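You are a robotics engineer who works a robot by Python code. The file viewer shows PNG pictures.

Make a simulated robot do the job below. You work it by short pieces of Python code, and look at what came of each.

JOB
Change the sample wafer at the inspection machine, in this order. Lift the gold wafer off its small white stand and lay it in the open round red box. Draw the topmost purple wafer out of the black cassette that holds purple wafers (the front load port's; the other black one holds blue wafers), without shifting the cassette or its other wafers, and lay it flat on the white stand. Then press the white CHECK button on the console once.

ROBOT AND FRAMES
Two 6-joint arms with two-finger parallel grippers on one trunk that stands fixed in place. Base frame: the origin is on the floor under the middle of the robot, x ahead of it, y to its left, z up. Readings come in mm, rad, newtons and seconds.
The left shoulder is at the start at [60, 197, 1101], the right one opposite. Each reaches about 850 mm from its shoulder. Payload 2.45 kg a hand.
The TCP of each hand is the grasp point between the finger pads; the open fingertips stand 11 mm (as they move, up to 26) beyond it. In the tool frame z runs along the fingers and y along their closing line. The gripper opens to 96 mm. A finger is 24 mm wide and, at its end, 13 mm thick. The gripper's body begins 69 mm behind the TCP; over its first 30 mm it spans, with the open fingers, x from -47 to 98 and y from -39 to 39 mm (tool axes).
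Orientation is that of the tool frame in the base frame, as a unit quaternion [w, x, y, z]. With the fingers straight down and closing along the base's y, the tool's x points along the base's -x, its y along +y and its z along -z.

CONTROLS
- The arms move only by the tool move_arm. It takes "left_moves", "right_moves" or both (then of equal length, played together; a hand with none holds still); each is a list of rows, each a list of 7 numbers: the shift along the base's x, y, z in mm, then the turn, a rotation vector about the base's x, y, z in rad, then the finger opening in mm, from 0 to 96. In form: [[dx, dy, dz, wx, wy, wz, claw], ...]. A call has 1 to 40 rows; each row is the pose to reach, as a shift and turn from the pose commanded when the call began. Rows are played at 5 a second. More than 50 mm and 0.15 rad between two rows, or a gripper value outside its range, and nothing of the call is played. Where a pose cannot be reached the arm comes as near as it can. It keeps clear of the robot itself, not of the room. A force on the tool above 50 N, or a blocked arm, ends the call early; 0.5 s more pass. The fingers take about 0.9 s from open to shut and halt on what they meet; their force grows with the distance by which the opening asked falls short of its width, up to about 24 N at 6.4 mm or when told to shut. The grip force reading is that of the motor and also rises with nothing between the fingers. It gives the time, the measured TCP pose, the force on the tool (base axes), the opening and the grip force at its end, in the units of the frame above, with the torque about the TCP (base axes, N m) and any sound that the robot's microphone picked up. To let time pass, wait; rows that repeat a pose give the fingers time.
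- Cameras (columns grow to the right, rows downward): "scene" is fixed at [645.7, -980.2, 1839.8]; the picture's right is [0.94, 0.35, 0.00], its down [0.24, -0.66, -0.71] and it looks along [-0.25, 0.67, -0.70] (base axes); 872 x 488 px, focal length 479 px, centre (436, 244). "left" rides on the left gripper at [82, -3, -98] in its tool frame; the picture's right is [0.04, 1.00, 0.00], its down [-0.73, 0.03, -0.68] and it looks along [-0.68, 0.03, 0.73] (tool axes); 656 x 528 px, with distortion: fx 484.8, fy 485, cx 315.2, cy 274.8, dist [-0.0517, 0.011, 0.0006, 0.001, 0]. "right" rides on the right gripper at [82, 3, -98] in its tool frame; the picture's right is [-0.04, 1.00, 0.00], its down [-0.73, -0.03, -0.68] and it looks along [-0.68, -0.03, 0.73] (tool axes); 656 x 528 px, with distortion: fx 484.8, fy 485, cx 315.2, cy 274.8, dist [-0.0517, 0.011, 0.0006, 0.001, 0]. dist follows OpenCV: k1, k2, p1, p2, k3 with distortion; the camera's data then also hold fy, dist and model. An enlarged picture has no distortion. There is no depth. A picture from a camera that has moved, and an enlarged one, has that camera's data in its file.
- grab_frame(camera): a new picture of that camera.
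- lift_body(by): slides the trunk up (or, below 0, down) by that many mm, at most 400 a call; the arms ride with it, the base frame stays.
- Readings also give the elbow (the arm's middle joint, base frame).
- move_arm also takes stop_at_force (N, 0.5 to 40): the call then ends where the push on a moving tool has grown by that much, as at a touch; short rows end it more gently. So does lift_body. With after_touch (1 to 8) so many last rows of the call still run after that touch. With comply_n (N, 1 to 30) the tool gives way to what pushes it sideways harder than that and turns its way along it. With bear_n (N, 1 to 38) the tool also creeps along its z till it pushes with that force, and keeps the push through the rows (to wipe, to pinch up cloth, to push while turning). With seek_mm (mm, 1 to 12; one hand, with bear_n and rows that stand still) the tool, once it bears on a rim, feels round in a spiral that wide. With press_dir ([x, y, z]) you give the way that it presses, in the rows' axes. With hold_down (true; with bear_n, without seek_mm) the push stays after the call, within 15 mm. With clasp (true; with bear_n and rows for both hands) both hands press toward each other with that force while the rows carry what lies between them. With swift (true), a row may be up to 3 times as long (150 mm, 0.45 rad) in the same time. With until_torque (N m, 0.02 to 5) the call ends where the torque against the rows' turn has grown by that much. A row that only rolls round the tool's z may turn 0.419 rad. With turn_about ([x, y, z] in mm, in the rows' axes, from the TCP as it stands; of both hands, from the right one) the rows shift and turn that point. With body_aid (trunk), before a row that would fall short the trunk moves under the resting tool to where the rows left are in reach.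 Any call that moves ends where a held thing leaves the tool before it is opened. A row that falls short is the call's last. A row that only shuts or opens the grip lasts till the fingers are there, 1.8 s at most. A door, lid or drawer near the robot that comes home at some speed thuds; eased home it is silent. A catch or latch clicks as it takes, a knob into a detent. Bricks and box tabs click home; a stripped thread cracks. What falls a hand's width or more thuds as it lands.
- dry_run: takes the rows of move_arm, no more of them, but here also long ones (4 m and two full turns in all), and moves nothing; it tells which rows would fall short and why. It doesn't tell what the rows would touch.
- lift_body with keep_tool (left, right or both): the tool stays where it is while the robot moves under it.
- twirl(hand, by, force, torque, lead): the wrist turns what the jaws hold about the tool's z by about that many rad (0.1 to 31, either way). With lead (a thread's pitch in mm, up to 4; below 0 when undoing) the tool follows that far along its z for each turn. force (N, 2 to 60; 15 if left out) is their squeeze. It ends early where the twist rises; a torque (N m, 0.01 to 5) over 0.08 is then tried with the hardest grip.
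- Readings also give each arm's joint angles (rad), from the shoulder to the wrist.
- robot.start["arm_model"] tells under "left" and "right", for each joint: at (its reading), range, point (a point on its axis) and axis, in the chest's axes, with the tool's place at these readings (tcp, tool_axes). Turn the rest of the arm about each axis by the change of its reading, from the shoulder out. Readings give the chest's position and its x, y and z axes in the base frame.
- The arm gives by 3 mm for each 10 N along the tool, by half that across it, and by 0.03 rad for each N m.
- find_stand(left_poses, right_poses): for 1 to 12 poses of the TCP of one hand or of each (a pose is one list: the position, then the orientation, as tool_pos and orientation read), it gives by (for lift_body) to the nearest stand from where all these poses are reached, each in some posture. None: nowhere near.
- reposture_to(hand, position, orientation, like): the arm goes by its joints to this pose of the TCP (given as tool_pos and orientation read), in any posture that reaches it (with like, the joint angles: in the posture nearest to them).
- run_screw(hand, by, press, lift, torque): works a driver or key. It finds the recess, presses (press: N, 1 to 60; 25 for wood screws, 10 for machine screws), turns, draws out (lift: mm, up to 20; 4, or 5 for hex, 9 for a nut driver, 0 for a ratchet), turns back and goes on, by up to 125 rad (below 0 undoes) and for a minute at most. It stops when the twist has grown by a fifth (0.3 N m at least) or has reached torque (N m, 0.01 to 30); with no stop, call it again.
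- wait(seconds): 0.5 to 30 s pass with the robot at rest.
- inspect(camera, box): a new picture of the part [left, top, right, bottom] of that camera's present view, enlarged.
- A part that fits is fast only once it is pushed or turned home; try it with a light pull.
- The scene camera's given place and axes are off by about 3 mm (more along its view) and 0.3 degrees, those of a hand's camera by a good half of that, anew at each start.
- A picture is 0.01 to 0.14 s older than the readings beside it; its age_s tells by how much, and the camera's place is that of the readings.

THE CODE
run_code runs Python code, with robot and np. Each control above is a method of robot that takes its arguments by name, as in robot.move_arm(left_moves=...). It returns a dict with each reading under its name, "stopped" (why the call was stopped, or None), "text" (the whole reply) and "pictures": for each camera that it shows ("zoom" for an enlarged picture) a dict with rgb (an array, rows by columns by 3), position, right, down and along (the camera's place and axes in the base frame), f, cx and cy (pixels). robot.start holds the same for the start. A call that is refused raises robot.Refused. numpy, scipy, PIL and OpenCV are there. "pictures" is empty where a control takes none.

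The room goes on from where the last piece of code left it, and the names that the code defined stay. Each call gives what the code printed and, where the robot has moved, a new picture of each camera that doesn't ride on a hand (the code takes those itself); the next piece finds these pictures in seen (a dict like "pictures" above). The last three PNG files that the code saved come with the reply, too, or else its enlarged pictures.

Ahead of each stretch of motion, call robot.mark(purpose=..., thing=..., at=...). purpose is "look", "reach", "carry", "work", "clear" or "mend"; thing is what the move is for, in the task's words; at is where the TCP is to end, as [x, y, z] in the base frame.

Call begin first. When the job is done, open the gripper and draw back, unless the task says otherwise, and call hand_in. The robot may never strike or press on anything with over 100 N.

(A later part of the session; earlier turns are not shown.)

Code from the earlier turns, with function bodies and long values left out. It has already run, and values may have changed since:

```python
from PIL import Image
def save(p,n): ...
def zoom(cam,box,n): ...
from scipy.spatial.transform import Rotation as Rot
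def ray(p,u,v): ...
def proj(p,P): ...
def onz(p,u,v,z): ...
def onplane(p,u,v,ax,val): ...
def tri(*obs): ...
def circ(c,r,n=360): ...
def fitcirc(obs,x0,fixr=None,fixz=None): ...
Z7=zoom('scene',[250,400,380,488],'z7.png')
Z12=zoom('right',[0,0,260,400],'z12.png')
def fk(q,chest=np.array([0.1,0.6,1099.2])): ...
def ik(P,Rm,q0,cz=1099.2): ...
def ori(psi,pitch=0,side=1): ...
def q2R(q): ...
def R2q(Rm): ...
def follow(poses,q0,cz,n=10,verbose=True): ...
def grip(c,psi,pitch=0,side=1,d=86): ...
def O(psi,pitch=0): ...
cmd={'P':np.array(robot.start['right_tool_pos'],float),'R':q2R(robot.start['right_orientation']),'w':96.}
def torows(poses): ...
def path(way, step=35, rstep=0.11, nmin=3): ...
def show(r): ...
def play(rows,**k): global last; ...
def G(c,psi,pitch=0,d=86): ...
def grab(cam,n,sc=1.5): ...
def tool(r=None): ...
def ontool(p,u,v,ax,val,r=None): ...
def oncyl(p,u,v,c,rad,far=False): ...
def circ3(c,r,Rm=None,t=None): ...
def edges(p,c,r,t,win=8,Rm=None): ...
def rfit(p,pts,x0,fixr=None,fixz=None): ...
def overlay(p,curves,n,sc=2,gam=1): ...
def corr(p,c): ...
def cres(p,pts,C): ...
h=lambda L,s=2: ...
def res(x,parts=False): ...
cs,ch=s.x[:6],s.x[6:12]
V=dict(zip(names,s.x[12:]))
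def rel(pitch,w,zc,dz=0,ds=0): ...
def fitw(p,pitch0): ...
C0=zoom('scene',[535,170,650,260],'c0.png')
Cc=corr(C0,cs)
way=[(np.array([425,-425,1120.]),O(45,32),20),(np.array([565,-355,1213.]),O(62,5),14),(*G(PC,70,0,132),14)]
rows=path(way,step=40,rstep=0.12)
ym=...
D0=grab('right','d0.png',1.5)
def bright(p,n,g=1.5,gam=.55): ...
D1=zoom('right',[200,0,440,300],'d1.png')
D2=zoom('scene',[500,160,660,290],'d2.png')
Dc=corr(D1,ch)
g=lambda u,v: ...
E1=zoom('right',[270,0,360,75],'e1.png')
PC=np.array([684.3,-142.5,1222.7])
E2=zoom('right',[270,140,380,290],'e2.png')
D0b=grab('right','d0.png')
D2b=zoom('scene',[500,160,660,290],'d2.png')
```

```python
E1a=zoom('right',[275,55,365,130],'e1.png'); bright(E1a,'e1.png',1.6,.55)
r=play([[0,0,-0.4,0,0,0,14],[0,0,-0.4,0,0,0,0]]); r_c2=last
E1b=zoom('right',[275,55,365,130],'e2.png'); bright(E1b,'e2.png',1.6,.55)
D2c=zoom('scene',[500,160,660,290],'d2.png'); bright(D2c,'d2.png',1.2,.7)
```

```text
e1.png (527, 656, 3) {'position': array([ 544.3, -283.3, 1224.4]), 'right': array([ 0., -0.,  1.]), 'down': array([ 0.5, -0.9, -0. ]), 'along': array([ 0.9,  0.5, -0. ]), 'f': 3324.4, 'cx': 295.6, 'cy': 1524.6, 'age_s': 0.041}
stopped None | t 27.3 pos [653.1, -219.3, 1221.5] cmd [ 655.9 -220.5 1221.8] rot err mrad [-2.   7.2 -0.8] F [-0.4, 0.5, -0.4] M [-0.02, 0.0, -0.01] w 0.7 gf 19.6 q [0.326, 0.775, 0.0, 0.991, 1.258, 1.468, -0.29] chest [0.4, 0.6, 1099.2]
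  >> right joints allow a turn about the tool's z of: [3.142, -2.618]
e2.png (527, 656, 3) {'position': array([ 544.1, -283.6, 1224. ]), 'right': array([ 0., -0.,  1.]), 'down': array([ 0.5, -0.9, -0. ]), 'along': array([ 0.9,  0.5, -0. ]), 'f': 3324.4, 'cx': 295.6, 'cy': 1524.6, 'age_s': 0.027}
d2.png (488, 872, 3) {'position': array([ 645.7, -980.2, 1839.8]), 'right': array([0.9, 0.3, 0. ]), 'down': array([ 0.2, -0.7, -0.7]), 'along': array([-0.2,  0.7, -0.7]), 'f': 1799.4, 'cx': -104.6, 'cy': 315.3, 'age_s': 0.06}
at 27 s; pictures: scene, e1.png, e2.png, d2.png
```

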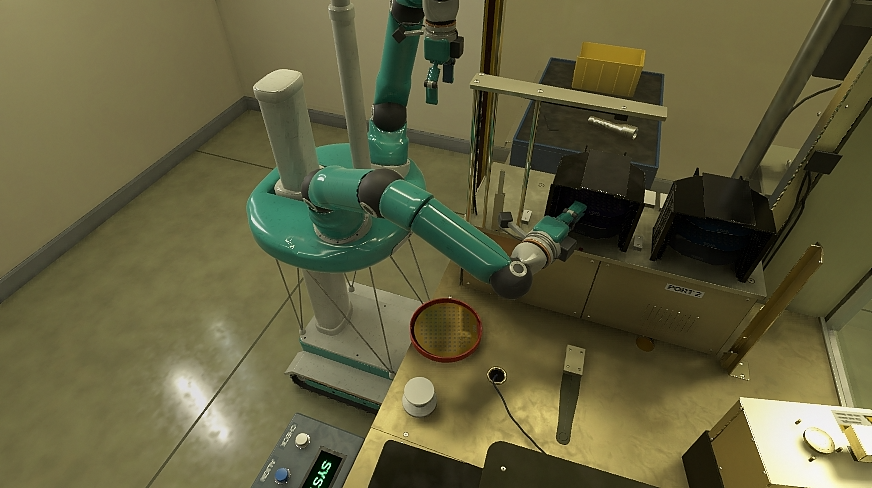

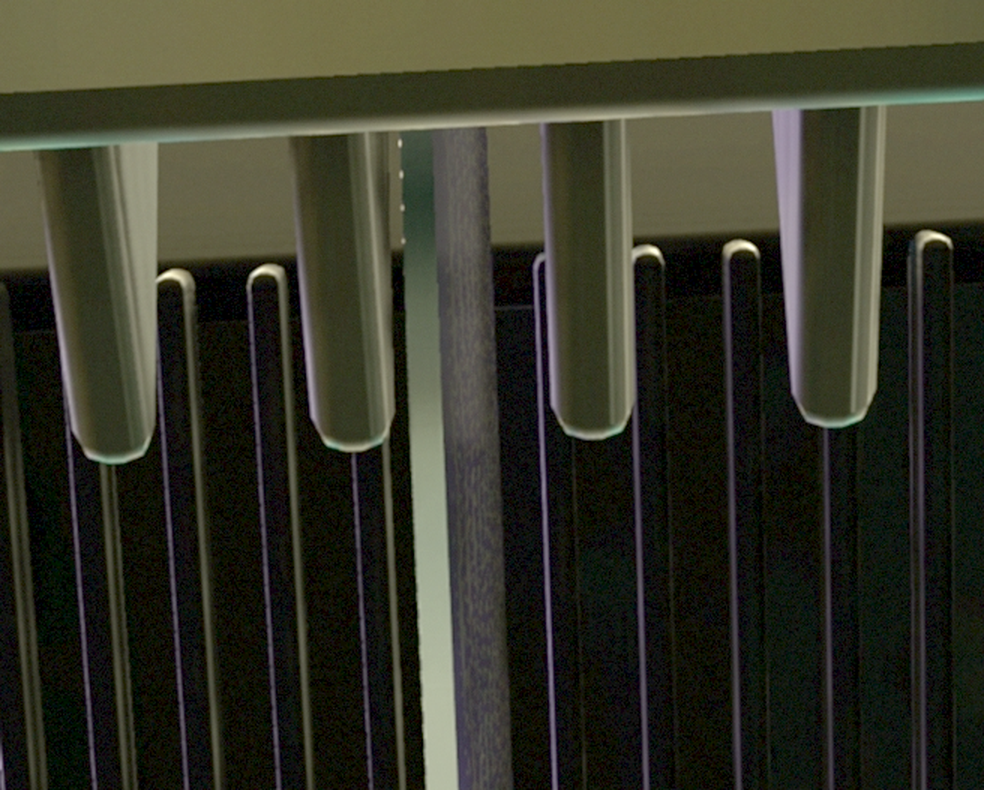

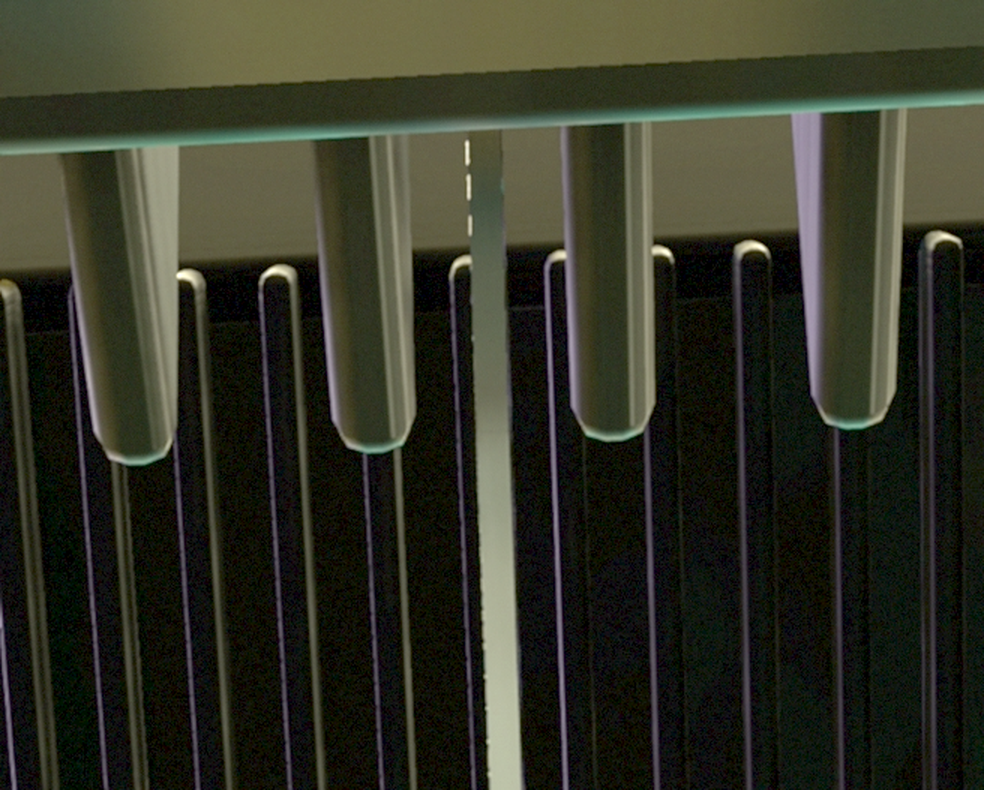

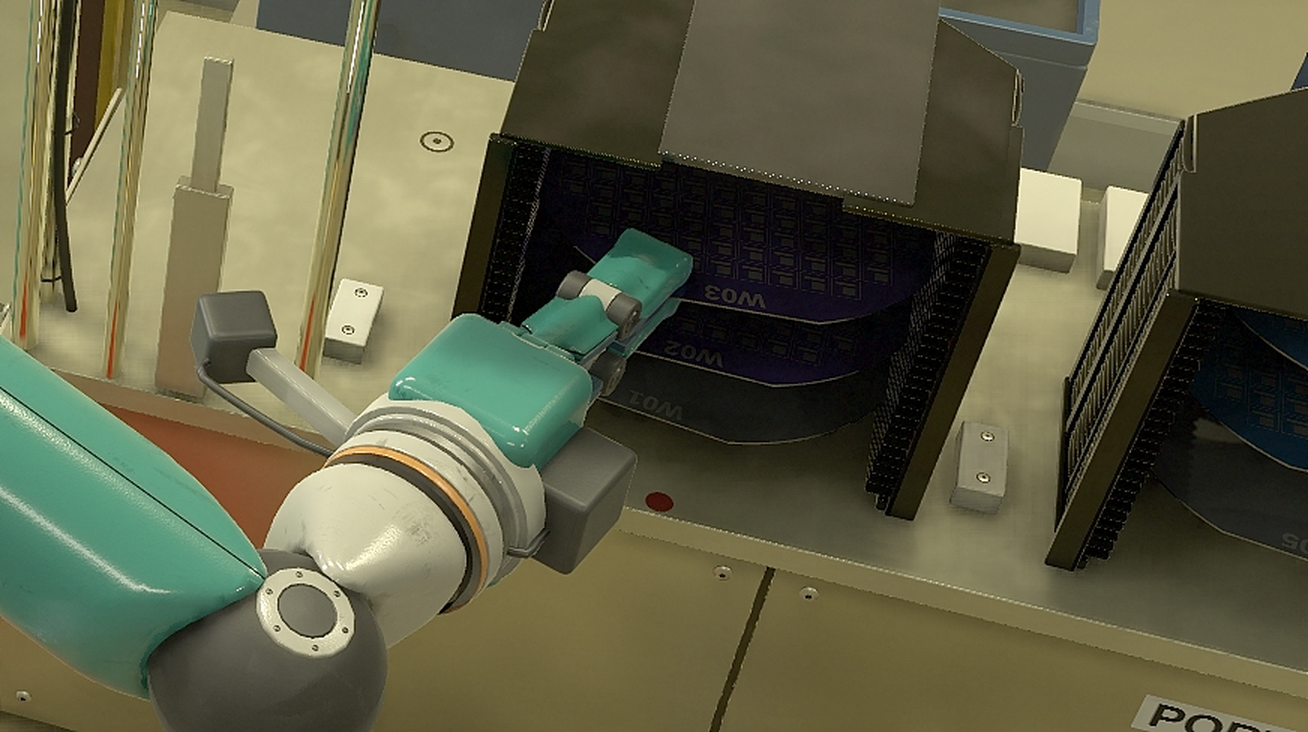

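```python
Cw=cmd['P']+cmd['R']@[-2.5,0,83.3]; inh2=np.array([-2.5,0,83.3])
def W(c,psi,pitch=-0.4):
    Rm=O(psi,pitch); return np.array(c,float)-Rm@inh2,Rm
ps=[(*W(Cw+[-0.4*min(1,d/10),-d,0],psi),0) for d,psi in [(3,70),(8,70),(15,70),(25,70),(35,69.8),(45,69.4),(55,68.8),(65,68),(75,67),(85,65.8),(95,64.5),(105,63)]]
rows=torows(ps); print(robot.dry_run(right_moves=rows)['text'])
robot.mark(purpose='work',thing='topmost purple wafer',at=[float(v) for v in ps[-1][0]])
r=play(rows,stop_at_force=3.5); r_o=last
D0c=grab('right','d0.png'); bright(D0c,'d0.png')
D2d=zoom('scene',[500,160,660,290],'d2.png'); bright(D2d,'d2.png',1.2,.7)
```

```text
every row is in reach
stopped None | t 31.8 pos [645.2, -320.9, 1221.6] cmd [ 646.3 -321.2 1221.7] rot err mrad [-1.1  6.3 -1.2] F [0.6, 0.3, -0.8] M [-0.01, 0.0, 0.03] w 0.7 gf 19.8 q [0.492, 0.784, 0.0, 0.867, 1.264, 1.543, -0.236] chest [0.5, 0.4, 1099.3]
  >> right joints allow a turn about the tool's z of: [3.142, -2.793]
d2.png (488, 872, 3) {'position': array([ 645.7, -980.2, 1839.8]), 'right': array([0.9, 0.3, 0. ]), 'down': array([ 0.2, -0.7, -0.7]), 'along': array([-0.2,  0.7, -0.7]), 'f': 1799.4, 'cx': -104.6, 'cy': 315.3, 'age_s': 0.064}
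at 32 s; pictures: scene, d0.png, d2.png
```

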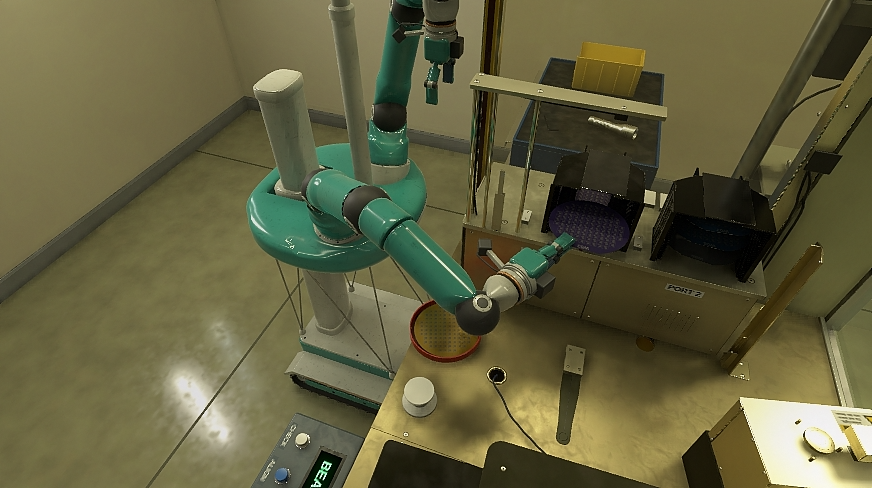

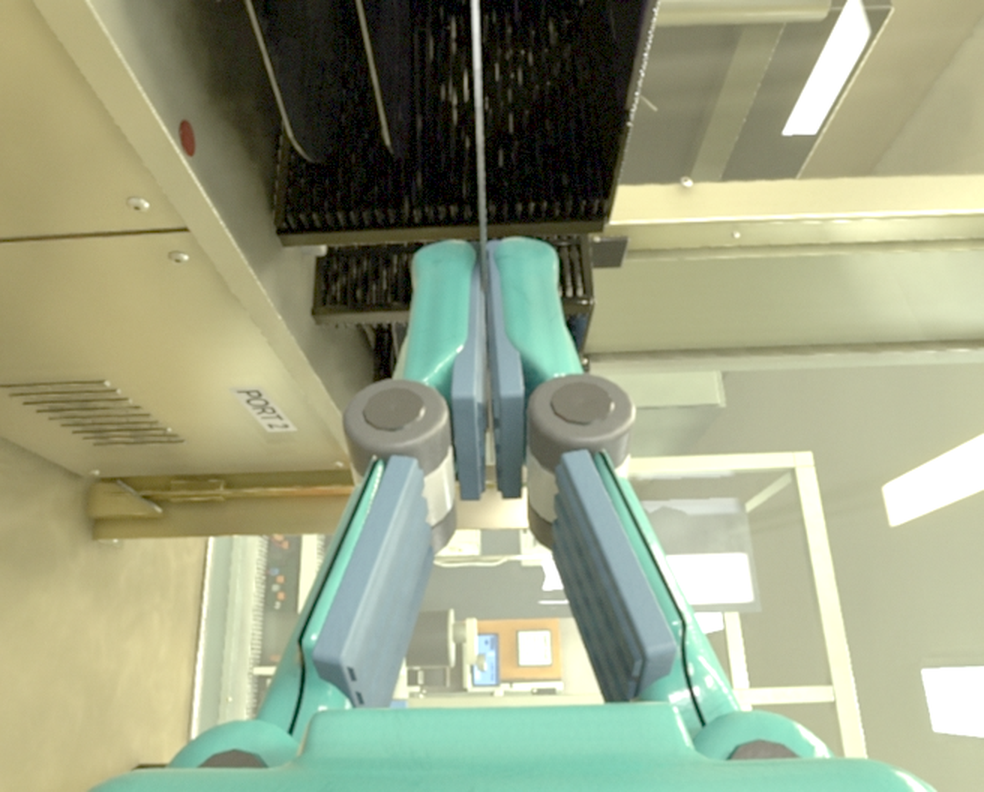

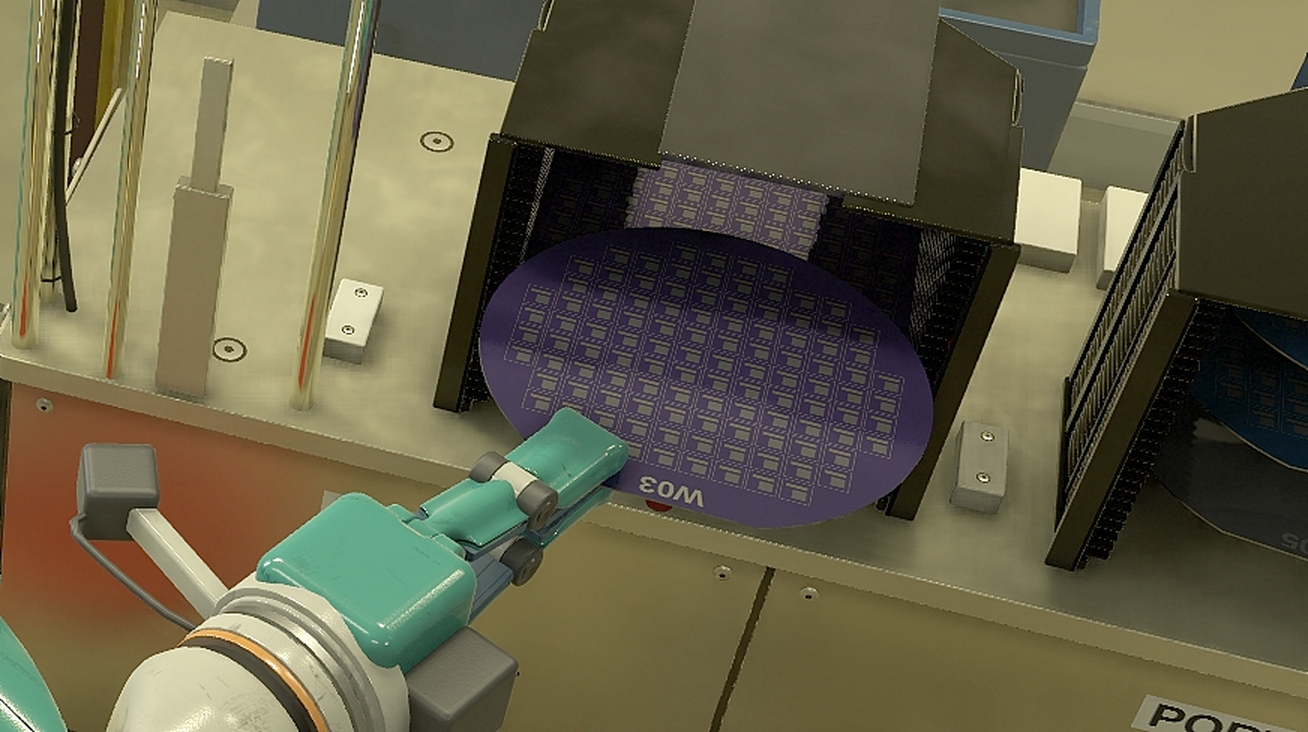

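```python
p=corr(D2d,cs); P,Rm=tool()
pts=edges(p,P+Rm@inh2,75,np.r_[np.arange(310,360,4),np.arange(0,215,4)],win=6); x,e=rfit(p,pts,[684,-247,1221,75],fixr=75,fixz=1221.5); print(x,e,Rm.T@(np.r_[x[:2],1221.5]-P))
SC=np.array([V['sx'],V['sy'],965.])
way=[(*W(Cw+[-3,-185,0],52),0),(*W([585,-435,1140],38),0),(*W([465,-537,1015],21),0),(*W(SC+[0,0,14],18),0)]
rows=path(way,step=36,rstep=0.1); print(len(rows),robot.dry_run(right_moves=rows)['text'])
for e in rows[:9]: print((cmd['P']+e[:3])+Rot.from_rotvec(e[3:6]).as_matrix()@cmd['R']@inh2,end='')
robot.mark(purpose='carry',thing='topmost purple wafer',at=[float(v) for v in W(SC,18)[0]])
r=play(rows); r_s=last
F0=grab('right','f0.png')
F1=zoom('scene',[365,340,475,430],'f1.png')
C2=zoom('scene',[535,170,650,260],'c0.png'); bright(C2,'c0.png')
p=corr(F1,cs); P,Rm=tool()
pts=edges(p,P+Rm@inh2,75,np.r_[np.arange(270,360,4),np.arange(0,165,4)],win=10); x,e=rfit(p,pts,[450,-550,979,75],fixr=75,fixz=P[2]-0.2); print(x,e,Rm.T@(np.r_[x[:2],P[2]]-P),SC)
```

```text
[ 684.1 -245.8 1221.    75. ] 0.25 [-0.5 -0.4 84.6]
21 every row is in reach
[ 686.7 -251.6 1222.3][ 687.6 -261.7 1222.3][ 688.2 -277.8 1222.3][ 687.6 -298.9 1222.3][ 684.6 -324.1 1222.3][ 675.2 -350.  1218.3][ 659.  -371.7 1206.2][ 639.5 -390.2 1189.7][ 618.4 -407.2 1170.8]stopped None | t 36.3 pos [367.2, -572.0, 978.4] cmd [ 369.7 -573.5  978.4] rot err mrad [1.6 2.2 4.1] F [0.3, 0.0, 0.5] M [-0.01, -0.01, -0.02] w 0.7 gf 19.7 q [1.363, 0.735, 0.0, 1.665, 1.433, 1.557, -1.164] chest [0.0, 0.6, 1099.2]
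  >> right joints allow a turn about the tool's z of: [4.014, -1.745]
f1.png (488, 872, 3) {'position': array([ 645.7, -980.2, 1839.8]), 'right': array([0.9, 0.3, 0. ]), 'down': array([ 0.2, -0.7, -0.7]), 'along': array([-0.2,  0.7, -0.7]), 'f': 2599.1, 'cx': 522.8, 'cy': -520.5, 'age_s': 0.087}
c0.png (488, 872, 3) {'position': array([ 645.7, -980.2, 1839.8]), 'right': array([0.9, 0.3, 0. ]), 'down': array([ 0.2, -0.7, -0.7]), 'along': array([-0.2,  0.7, -0.7]), 'f': 2599.1, 'cx': -412.6, 'cy': 401.2, 'age_s': 0.087}
[ 447.7 -548.6  979.    75. ] 0.18 [-2.9 -0.4 83.8] [ 449.7 -550.2  965. ]
at 36 s; pictures: scene, f0.png, f1.png, c0.png
```

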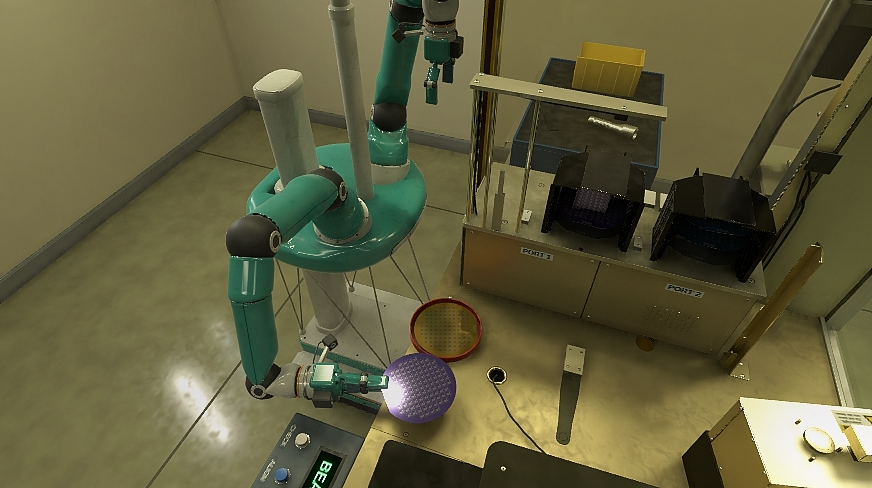

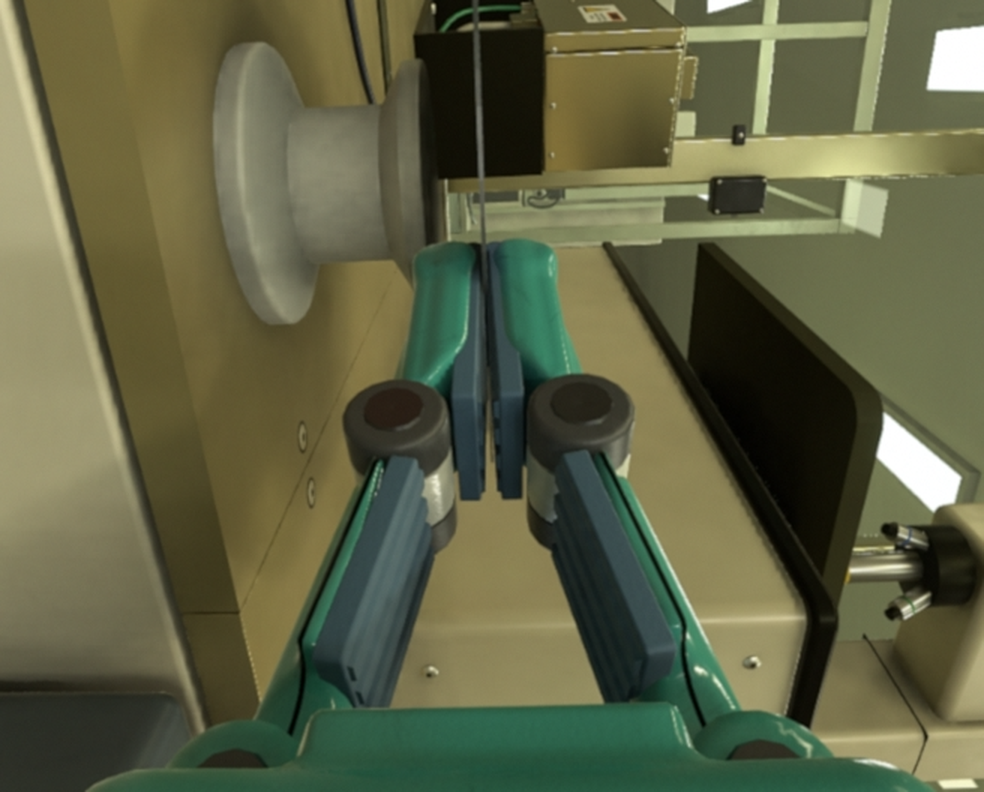

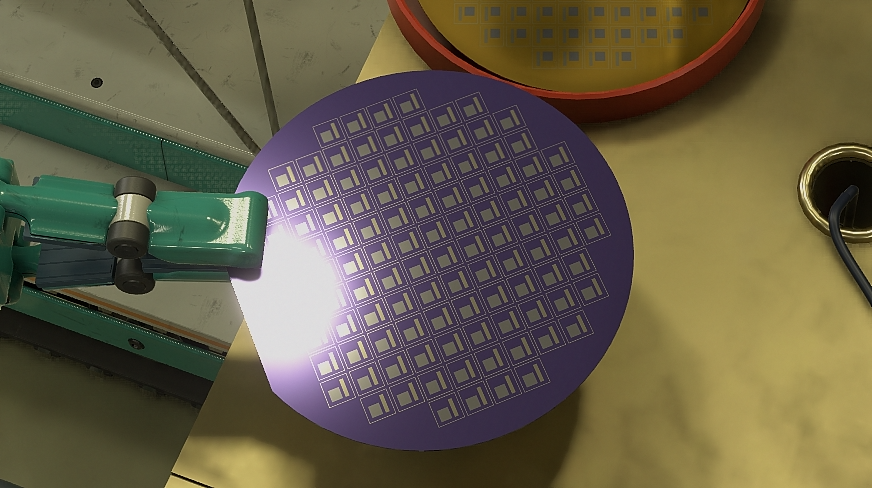

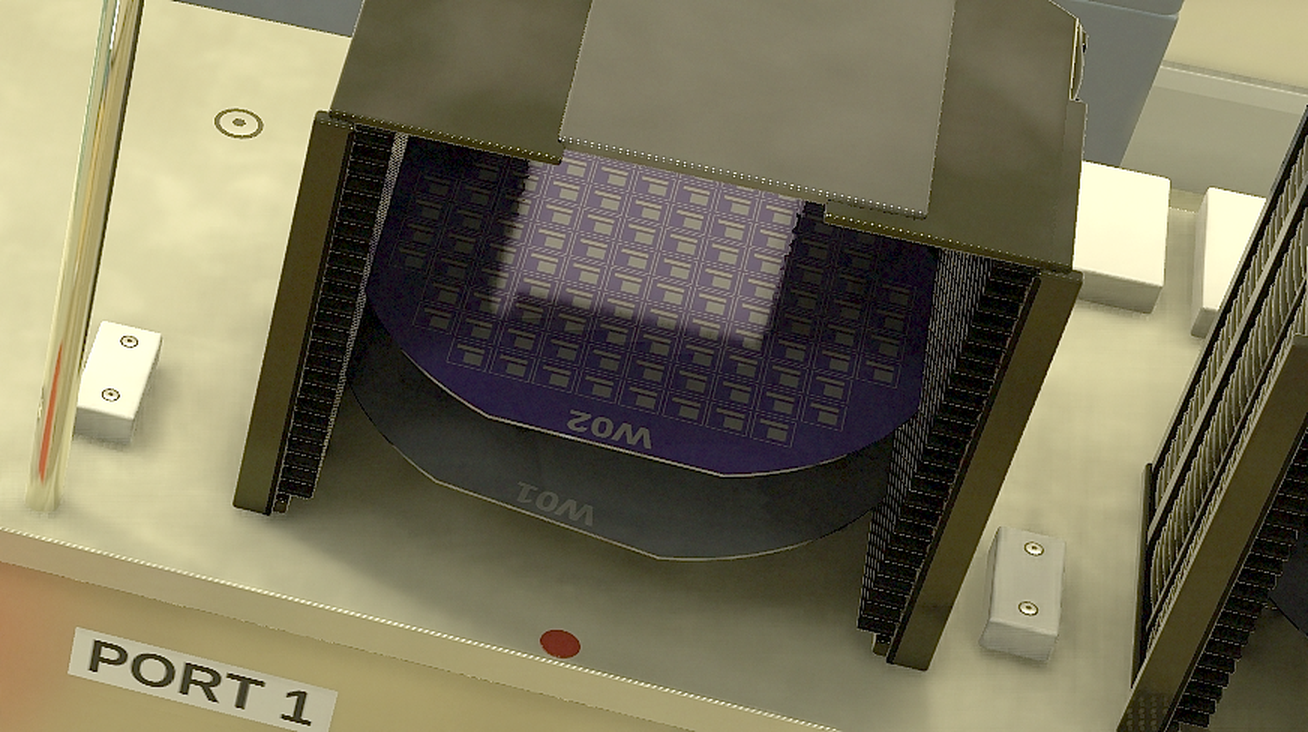

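```python
r=play(path([(cmd['P']+[2.0,-1.6,-9],cmd['R'],0),(cmd['P']+[2.0,-1.6,-13.2],cmd['R'],0)],step=4.5),stop_at_force=3.5)
F2=zoom('right',[220,0,440,320],'f2.png')
if r['stopped'] is None:
    robot.mark(purpose='clear',thing='topmost purple wafer',at=[float(v) for v in cmd['P']-45*cmd['R'][:,2]])
    r=play([[0,0,0,0,0,0,16]])
F3=zoom('right',[220,0,440,320],'f3.png')
Zc=corr(Z7,cs)
c1=tri((Zc,714,213),(corr(Z12,ch),205,58)); print('corner',c1, tri((Zc,615,310),(corr(Z12,ch),140,37)))
print([onplane(Zc,u,v,1,c1[0][1]) for u,v in [(706,209),(520,139),(342,71)]])
Z15=zoom('scene',[250,400,380,488],'z7.png')
```

```text
stopped None | t 37.6 pos [369.2, -575.3, 966.6] cmd [ 371.7 -575.1  965.2] rot err mrad [0.6 8.1 2.2] F [-0.2, 0.5, 0.5] M [-0.04, -0.01, 0.01] w 0.7 gf 19.4 q [1.361, 0.771, 0.0, 1.637, 1.433, 1.553, -1.171] chest [0.1, 0.5, 1099.2]
  >> right joints allow a turn about the tool's z of: [4.189, -1.745]
f2.png (527, 656, 3) {'position': array([ 250.5, -528. ,  968.3]), 'right': array([ 0., -0.,  1.]), 'down': array([-0.4, -0.9, -0. ]), 'along': array([ 0.9, -0.4, -0. ]), 'f': 785.4, 'cx': 303.8, 'cy': 453.8, 'age_s': 0.016}
stopped None | t 38.4 pos [369.9, -573.2, 965.1] cmd [ 371.7 -575.1  965.2] rot err mrad [0.6 8.1 2.2] F [0.0, 0.0, 0.3] M [-0.02, 0.01, 0.03] w 15.8 gf 0.1 q [1.361, 0.77, 0.0, 1.641, 1.433, 1.553, -1.175] chest [0.0, 0.5, 1099.2]
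  >> right joints allow a turn about the tool's z of: [4.189, -1.745]
f3.png (527, 656, 3) {'position': array([ 250.9, -527.7,  968.2]), 'right': array([ 0., -0.,  1.]), 'down': array([-0.4, -0.9, -0. ]), 'along': array([ 0.9, -0.4, -0. ]), 'f': 785.4, 'cx': 303.8, 'cy': 453.8, 'age_s': 0.046}
corner (array([ 374.7, -651.8,  903.4]), [0.8, 0.8]) (array([ 357.7, -695.6,  906.1]), [0.1, 0.1])
[array([ 370.6, -651.8,  902.8]), array([ 295.6, -651.8,  902.3]), array([ 221.2, -651.8,  902.7])]
z7.png (488, 872, 3) {'position': array([ 645.7, -980.2, 1839.8]), 'right': array([0.9, 0.3, 0. ]), 'down': array([ 0.2, -0.7, -0.7]), 'along': array([-0.2,  0.7, -0.7]), 'f': 2658.2, 'cx': 1107.0, 'cy': -865.1, 'age_s': 0.112}
at 38 s; pictures: scene, f2.png, f3.png, z7.png
```

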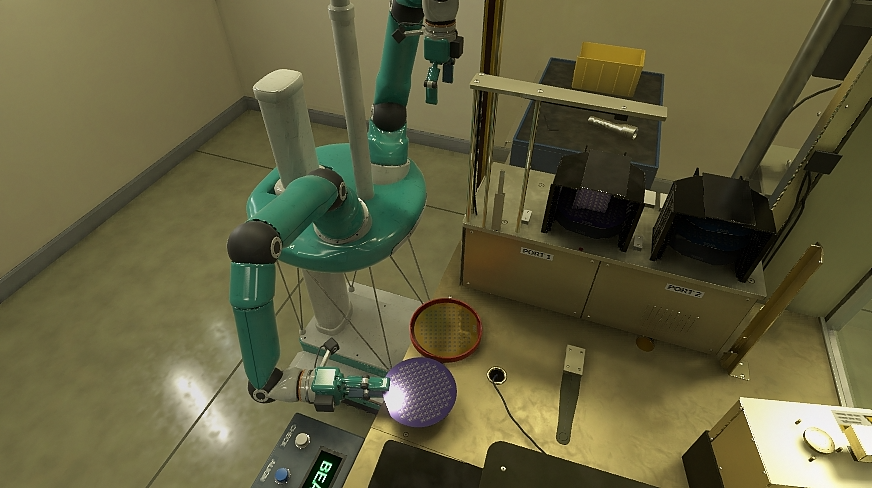

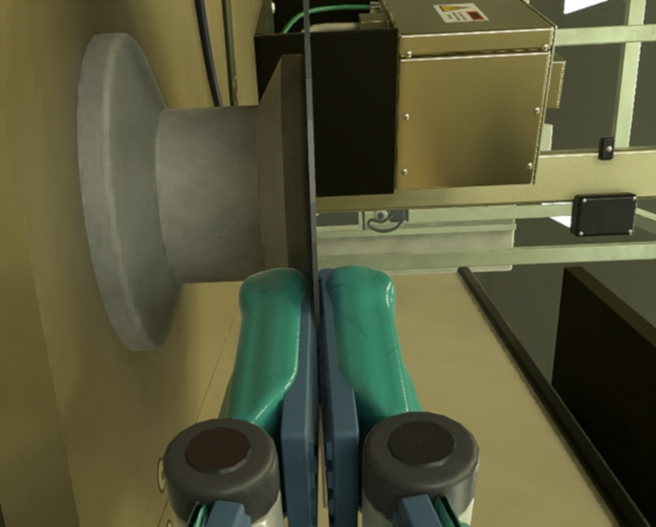

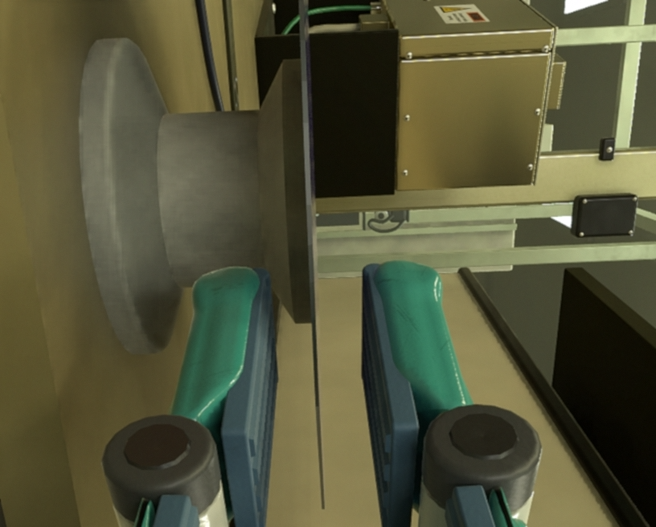

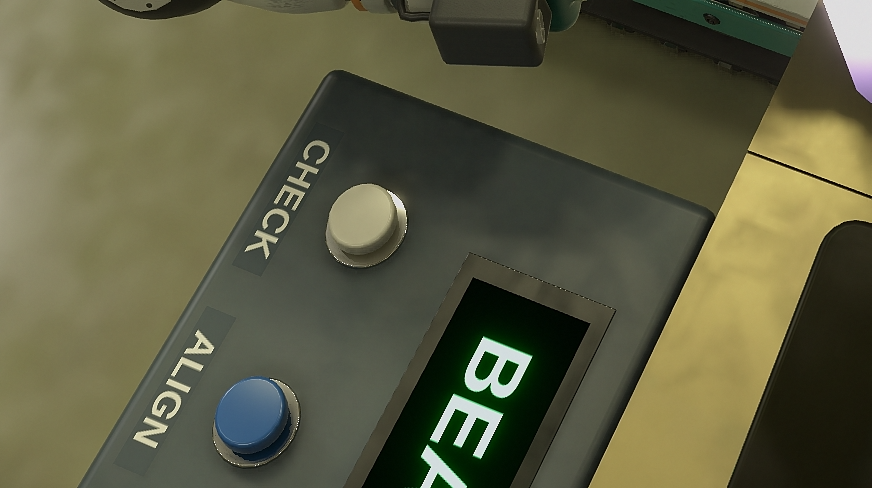

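```python
BT=onz(Zc,362,215,915); print(BT, onz(Zc,367,227,906), np.linalg.norm(onz(Zc,328,218,915)-onz(Zc,397,212,915)))
zt=cmd['R'][:,2]
way=[(cmd['P']-22*zt,cmd['R'],16),(cmd['P']-45*zt,cmd['R'],16),(np.array([285,-655,1000.]),O(18,50),0),(np.array([BT[0]+2,BT[1]-1,968.]),O(18,90),0)]
rows=path(way,step=25,rstep=0.12); print(len(rows),robot.dry_run(right_moves=rows)['text'])
print(np.array(rows)[:9].round(2).tolist())
robot.mark(purpose='reach',thing='white CHECK button',at=[float(BT[0]),float(BT[1]),941.])
r=play(rows); r_b=last
K0=grab('right','k0.png')
K1=zoom('scene',[230,380,390,488],'k1.png')
F4=zoom('scene',[365,340,475,430],'f1.png')
p=corr(F4,cs); pts=edges(p,SC,75,np.r_[np.arange(270,360,4),np.arange(0,165,4)],win=10); print(rfit(p,pts,[450,-550,965,75],fixr=75,fixz=965),SC)
```

```text
[ 261.8 -699.7  915. ] [ 262. -700.  906.] 23.884513001780252
23 every row is in reach
[[-1.99, -0.65, -0.01, 0.0, 0.0, 0.0, 16.0], [-7.74, -2.51, -0.06, 0.0, 0.0, 0.0, 16.0], [-16.88, -5.48, -0.12, 0.0, 0.0, 0.0, 16.0], [-29.14, -9.16, -0.22, 0.0, 0.0, 0.0, 16.0], [-43.69, -14.56, -0.3, -0.0, 0.0, 0.0, 15.99], [-56.41, -25.89, 3.05, -0.02, 0.06, 0.0, 14.47], [-63.6, -34.7, 8.35, -0.05, 0.15, 0.0, 12.05], [-68.47, -42.18, 13.78, -0.08, 0.25, 0.0, 9.57], [-72.34, -49.21, 19.15, -0.11, 0.35, 0.0, 7.13]]
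stopped None | t 43.5 pos [261.4, -698.5, 969.2] cmd [ 263.8 -700.7  968. ] rot err mrad [-2.1  4.  -3.2] F [-0.4, 0.1, -0.2] M [-0.03, 0.0, 0.04] w 0.0 gf 19.3 q [1.14, 0.522, 0.0, 1.222, -0.168, 1.082, 0.175] chest [0.1, 0.6, 1099.2]
  >> right joints allow a turn about the tool's z of: [2.793, -3.142]
k1.png (488, 872, 3) {'position': array([ 645.7, -980.2, 1839.8]), 'right': array([0.9, 0.3, 0. ]), 'down': array([ 0.2, -0.7, -0.7]), 'along': array([-0.2,  0.7, -0.7]), 'f': 2165.9, 'cx': 1005.3, 'cy': -614.5, 'age_s': 0.073}
f1.png (488, 872, 3) {'position': array([ 645.7, -980.2, 1839.8]), 'right': array([0.9, 0.3, 0. ]), 'down': array([ 0.2, -0.7, -0.7]), 'along': array([-0.2,  0.7, -0.7]), 'f': 2599.1, 'cx': 522.8, 'cy': -520.5, 'age_s': 0.073}
(array([ 449.3, -549.9,  965. ,   75. ]), 0.1) [ 449.7 -550.2  965. ]
at 43 s; pictures: scene, k0.png, k1.png, f1.png
```

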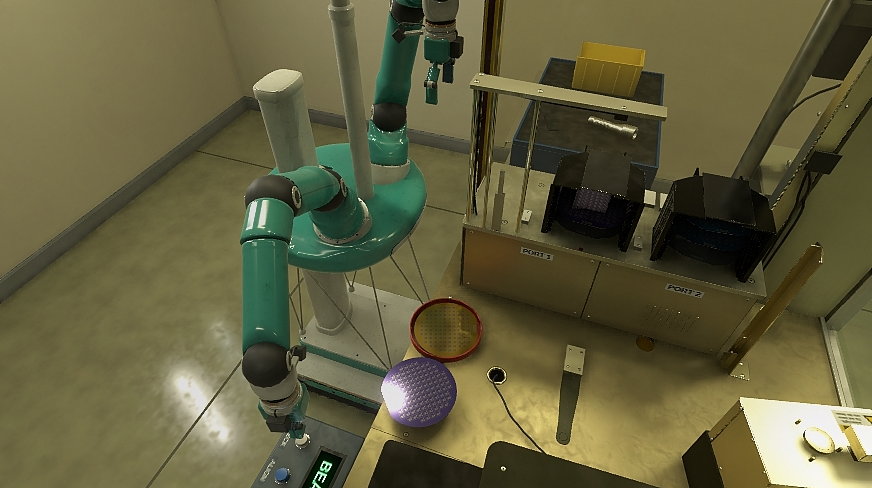

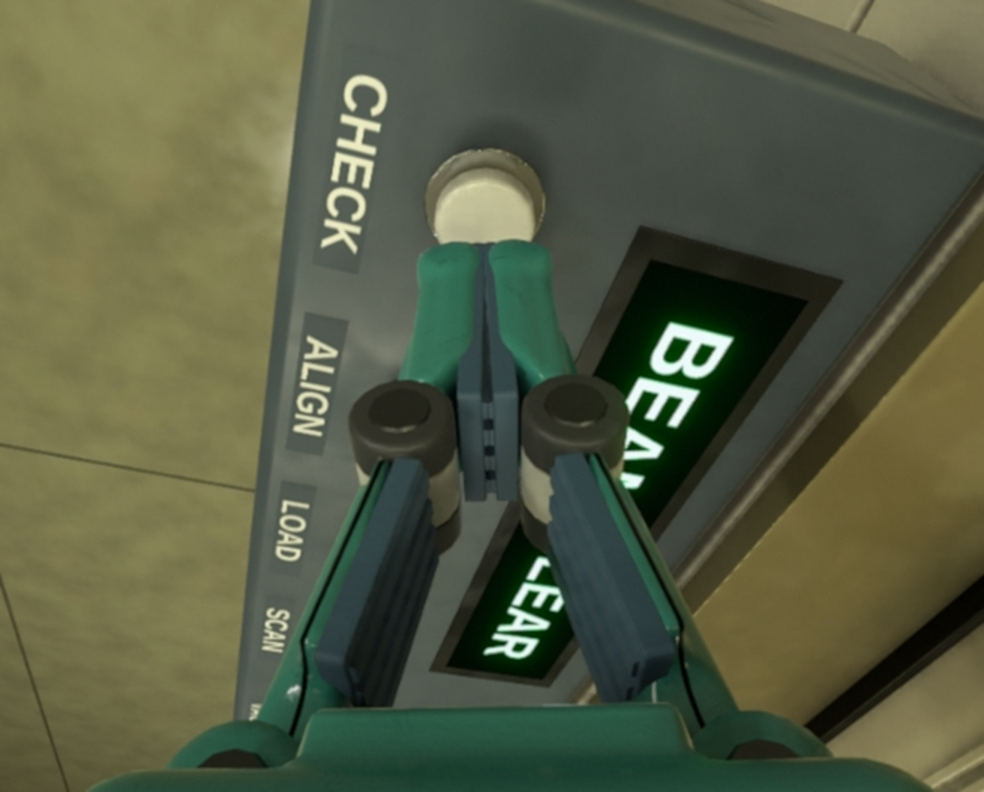

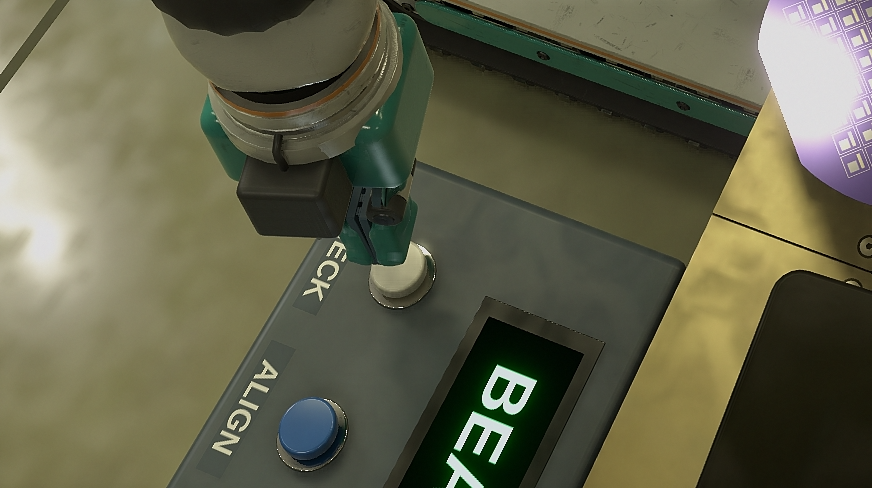

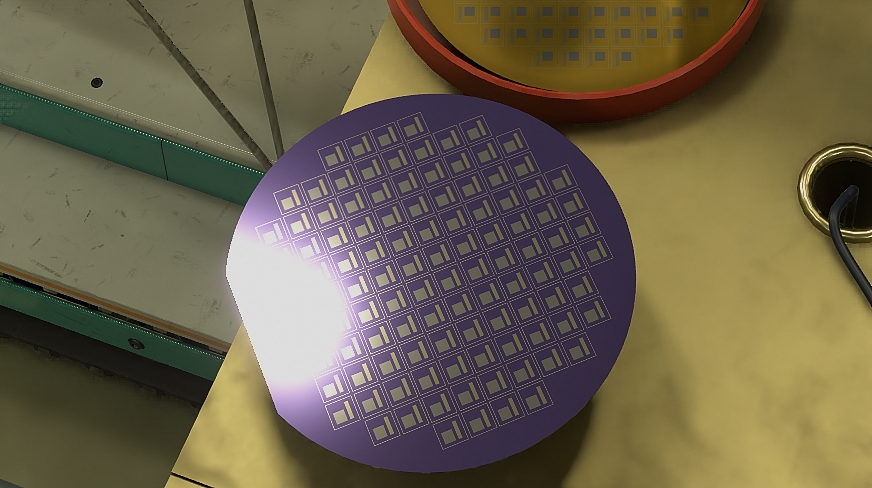

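```python
print(tri((Zc,362,215),(corr(K0,ch),*g(485,219))))
dz=[-5,-10,-15,-20,-24,-26.5,-28,-29.5,-31,-32.5,-34,-35.5,-37,-38,10]
robot.mark(purpose='work',thing='white CHECK button',at=[float(BT[0]),float(BT[1]),937.])
r=play([[0,0,z,0,0,0,0] for z in dz],stop_at_force=9,after_touch=1)
K2=grab('right','k0.png')
K3=zoom('scene',[230,380,390,488],'k1.png')
```

```text
(array([ 262.7, -699.8,  916.3]), [0.4, 0.4])
stopped None | t 47.5 pos [263.1, -700.9, 982.7] cmd [ 263.8 -700.7  978. ] rot err mrad [-2.1  4.  -3.2] F [0.4, -0.7, -0.2] M [-0.01, 0.0, 0.03] w 0.0 gf 19.3 q [1.134, 0.506, 0.0, 1.203, -0.166, 1.119, 0.175] chest [1.5, -0.7, 1099.3]
  >> right joints allow a turn about the tool's z of: [2.793, -3.142]
  >> a touch in row 14; it went on from row 15
  >> heard: click
k1.png (488, 872, 3) {'position': array([ 645.7, -980.2, 1839.8]), 'right': array([0.9, 0.3, 0. ]), 'down': array([ 0.2, -0.7, -0.7]), 'along': array([-0.2,  0.7, -0.7]), 'f': 2165.9, 'cx': 1005.3, 'cy': -614.5, 'age_s': 0.105}
at 48 s; pictures: scene, k0.png, k1.png
```

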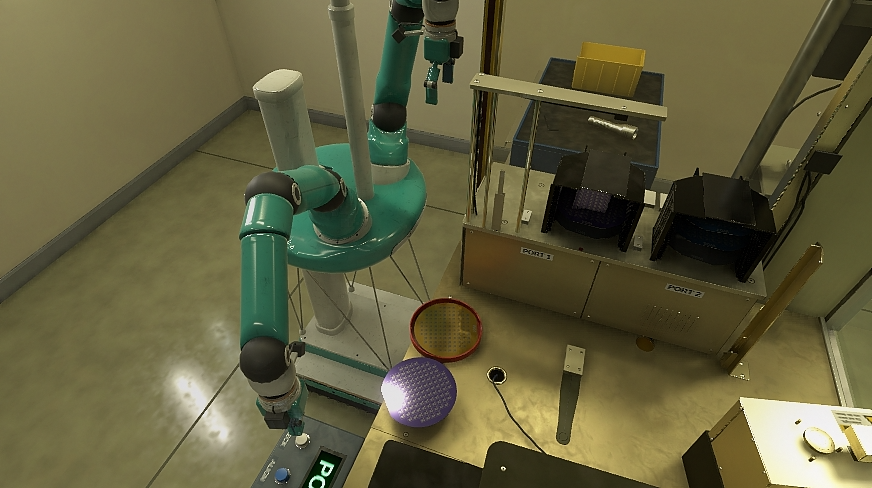

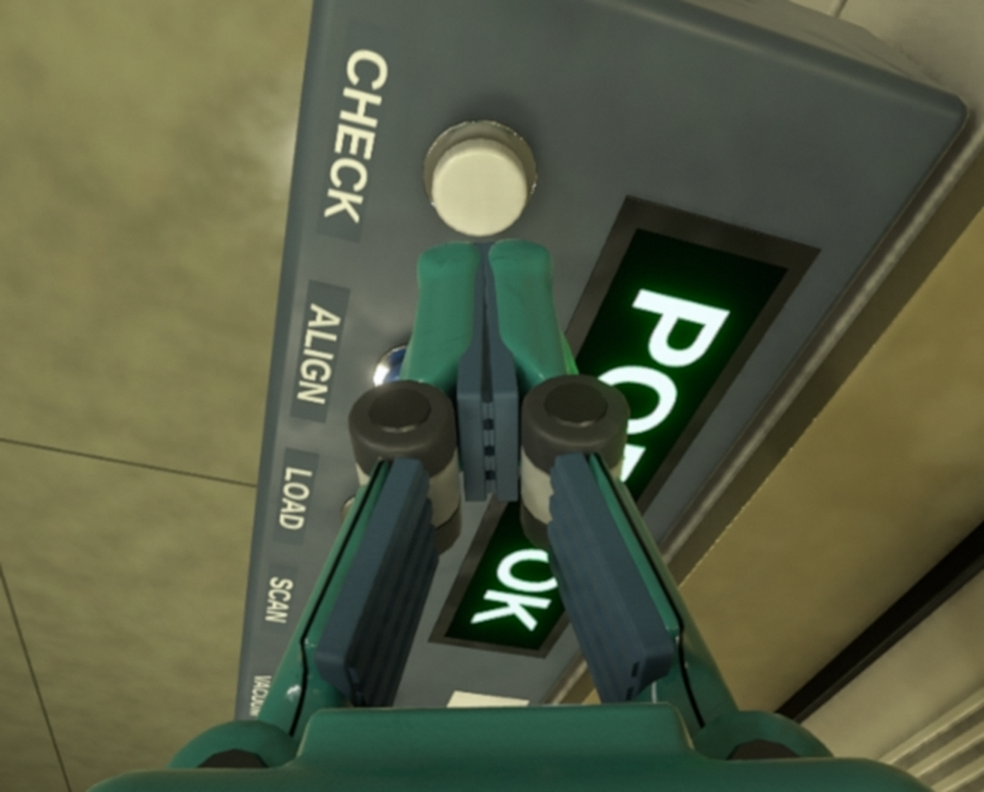

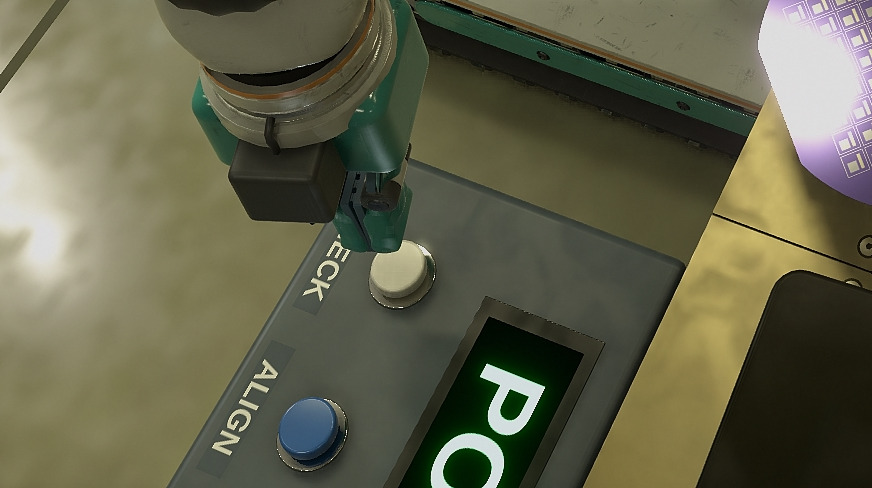

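```python
cmd['P']=np.array([263.8,-700.7,982.7])
end=np.array([235,-625,1110.])
rows=path([(end,cmd['R'],96)],step=32); print(robot.dry_run(right_moves=rows)['text'])
robot.mark(purpose='clear',thing='white CHECK button',at=end.tolist())
r=play(rows)
N1=zoom('scene',[360,285,510,440],'n1.png')
N2=zoom('scene',[535,170,650,260],'n2.png')
a=np.uint8(255*np.clip(N2['rgb']/255*1.5,0,1)**.55); b=np.uint8(255*np.clip(C0['rgb']/255*1.5,0,1)**.55)
Image.fromarray(np.vstack([b,a])).save('n2.png')
N3=grab('right','n3.png')
```

```text
every row is in reach
stopped None | t 49.6 pos [231.8, -624.1, 1110.9] cmd [ 235. -625. 1110.] rot err mrad [ 0.7  4.4 -3.2] F [-0.1, -0.4, 0.2] M [-0.01, -0.03, 0.02] w 96.1 gf 0.1 q [1.077, 0.136, 0.0, 1.424, -0.175, 1.278, 0.208] chest [0.8, 1.1, 1100.0]
  >> right joints allow a turn about the tool's z of: [2.793, -3.142]
n1.png (488, 872, 3) {'position': array([ 645.7, -980.2, 1839.8]), 'right': array([0.9, 0.3, 0. ]), 'down': array([ 0.2, -0.7, -0.7]), 'along': array([-0.2,  0.7, -0.7]), 'f': 1509.2, 'cx': 439.1, 'cy': -129.1, 'age_s': 0.079}
n2.png (488, 872, 3) {'position': array([ 645.7, -980.2, 1839.8]), 'right': array([0.9, 0.3, 0. ]), 'down': array([ 0.2, -0.7, -0.7]), 'along': array([-0.2,  0.7, -0.7]), 'f': 2599.1, 'cx': -412.6, 'cy': 401.2, 'age_s': 0.079}
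at 50 s; pictures: scene, n1.png, n2.png, n3.png
```

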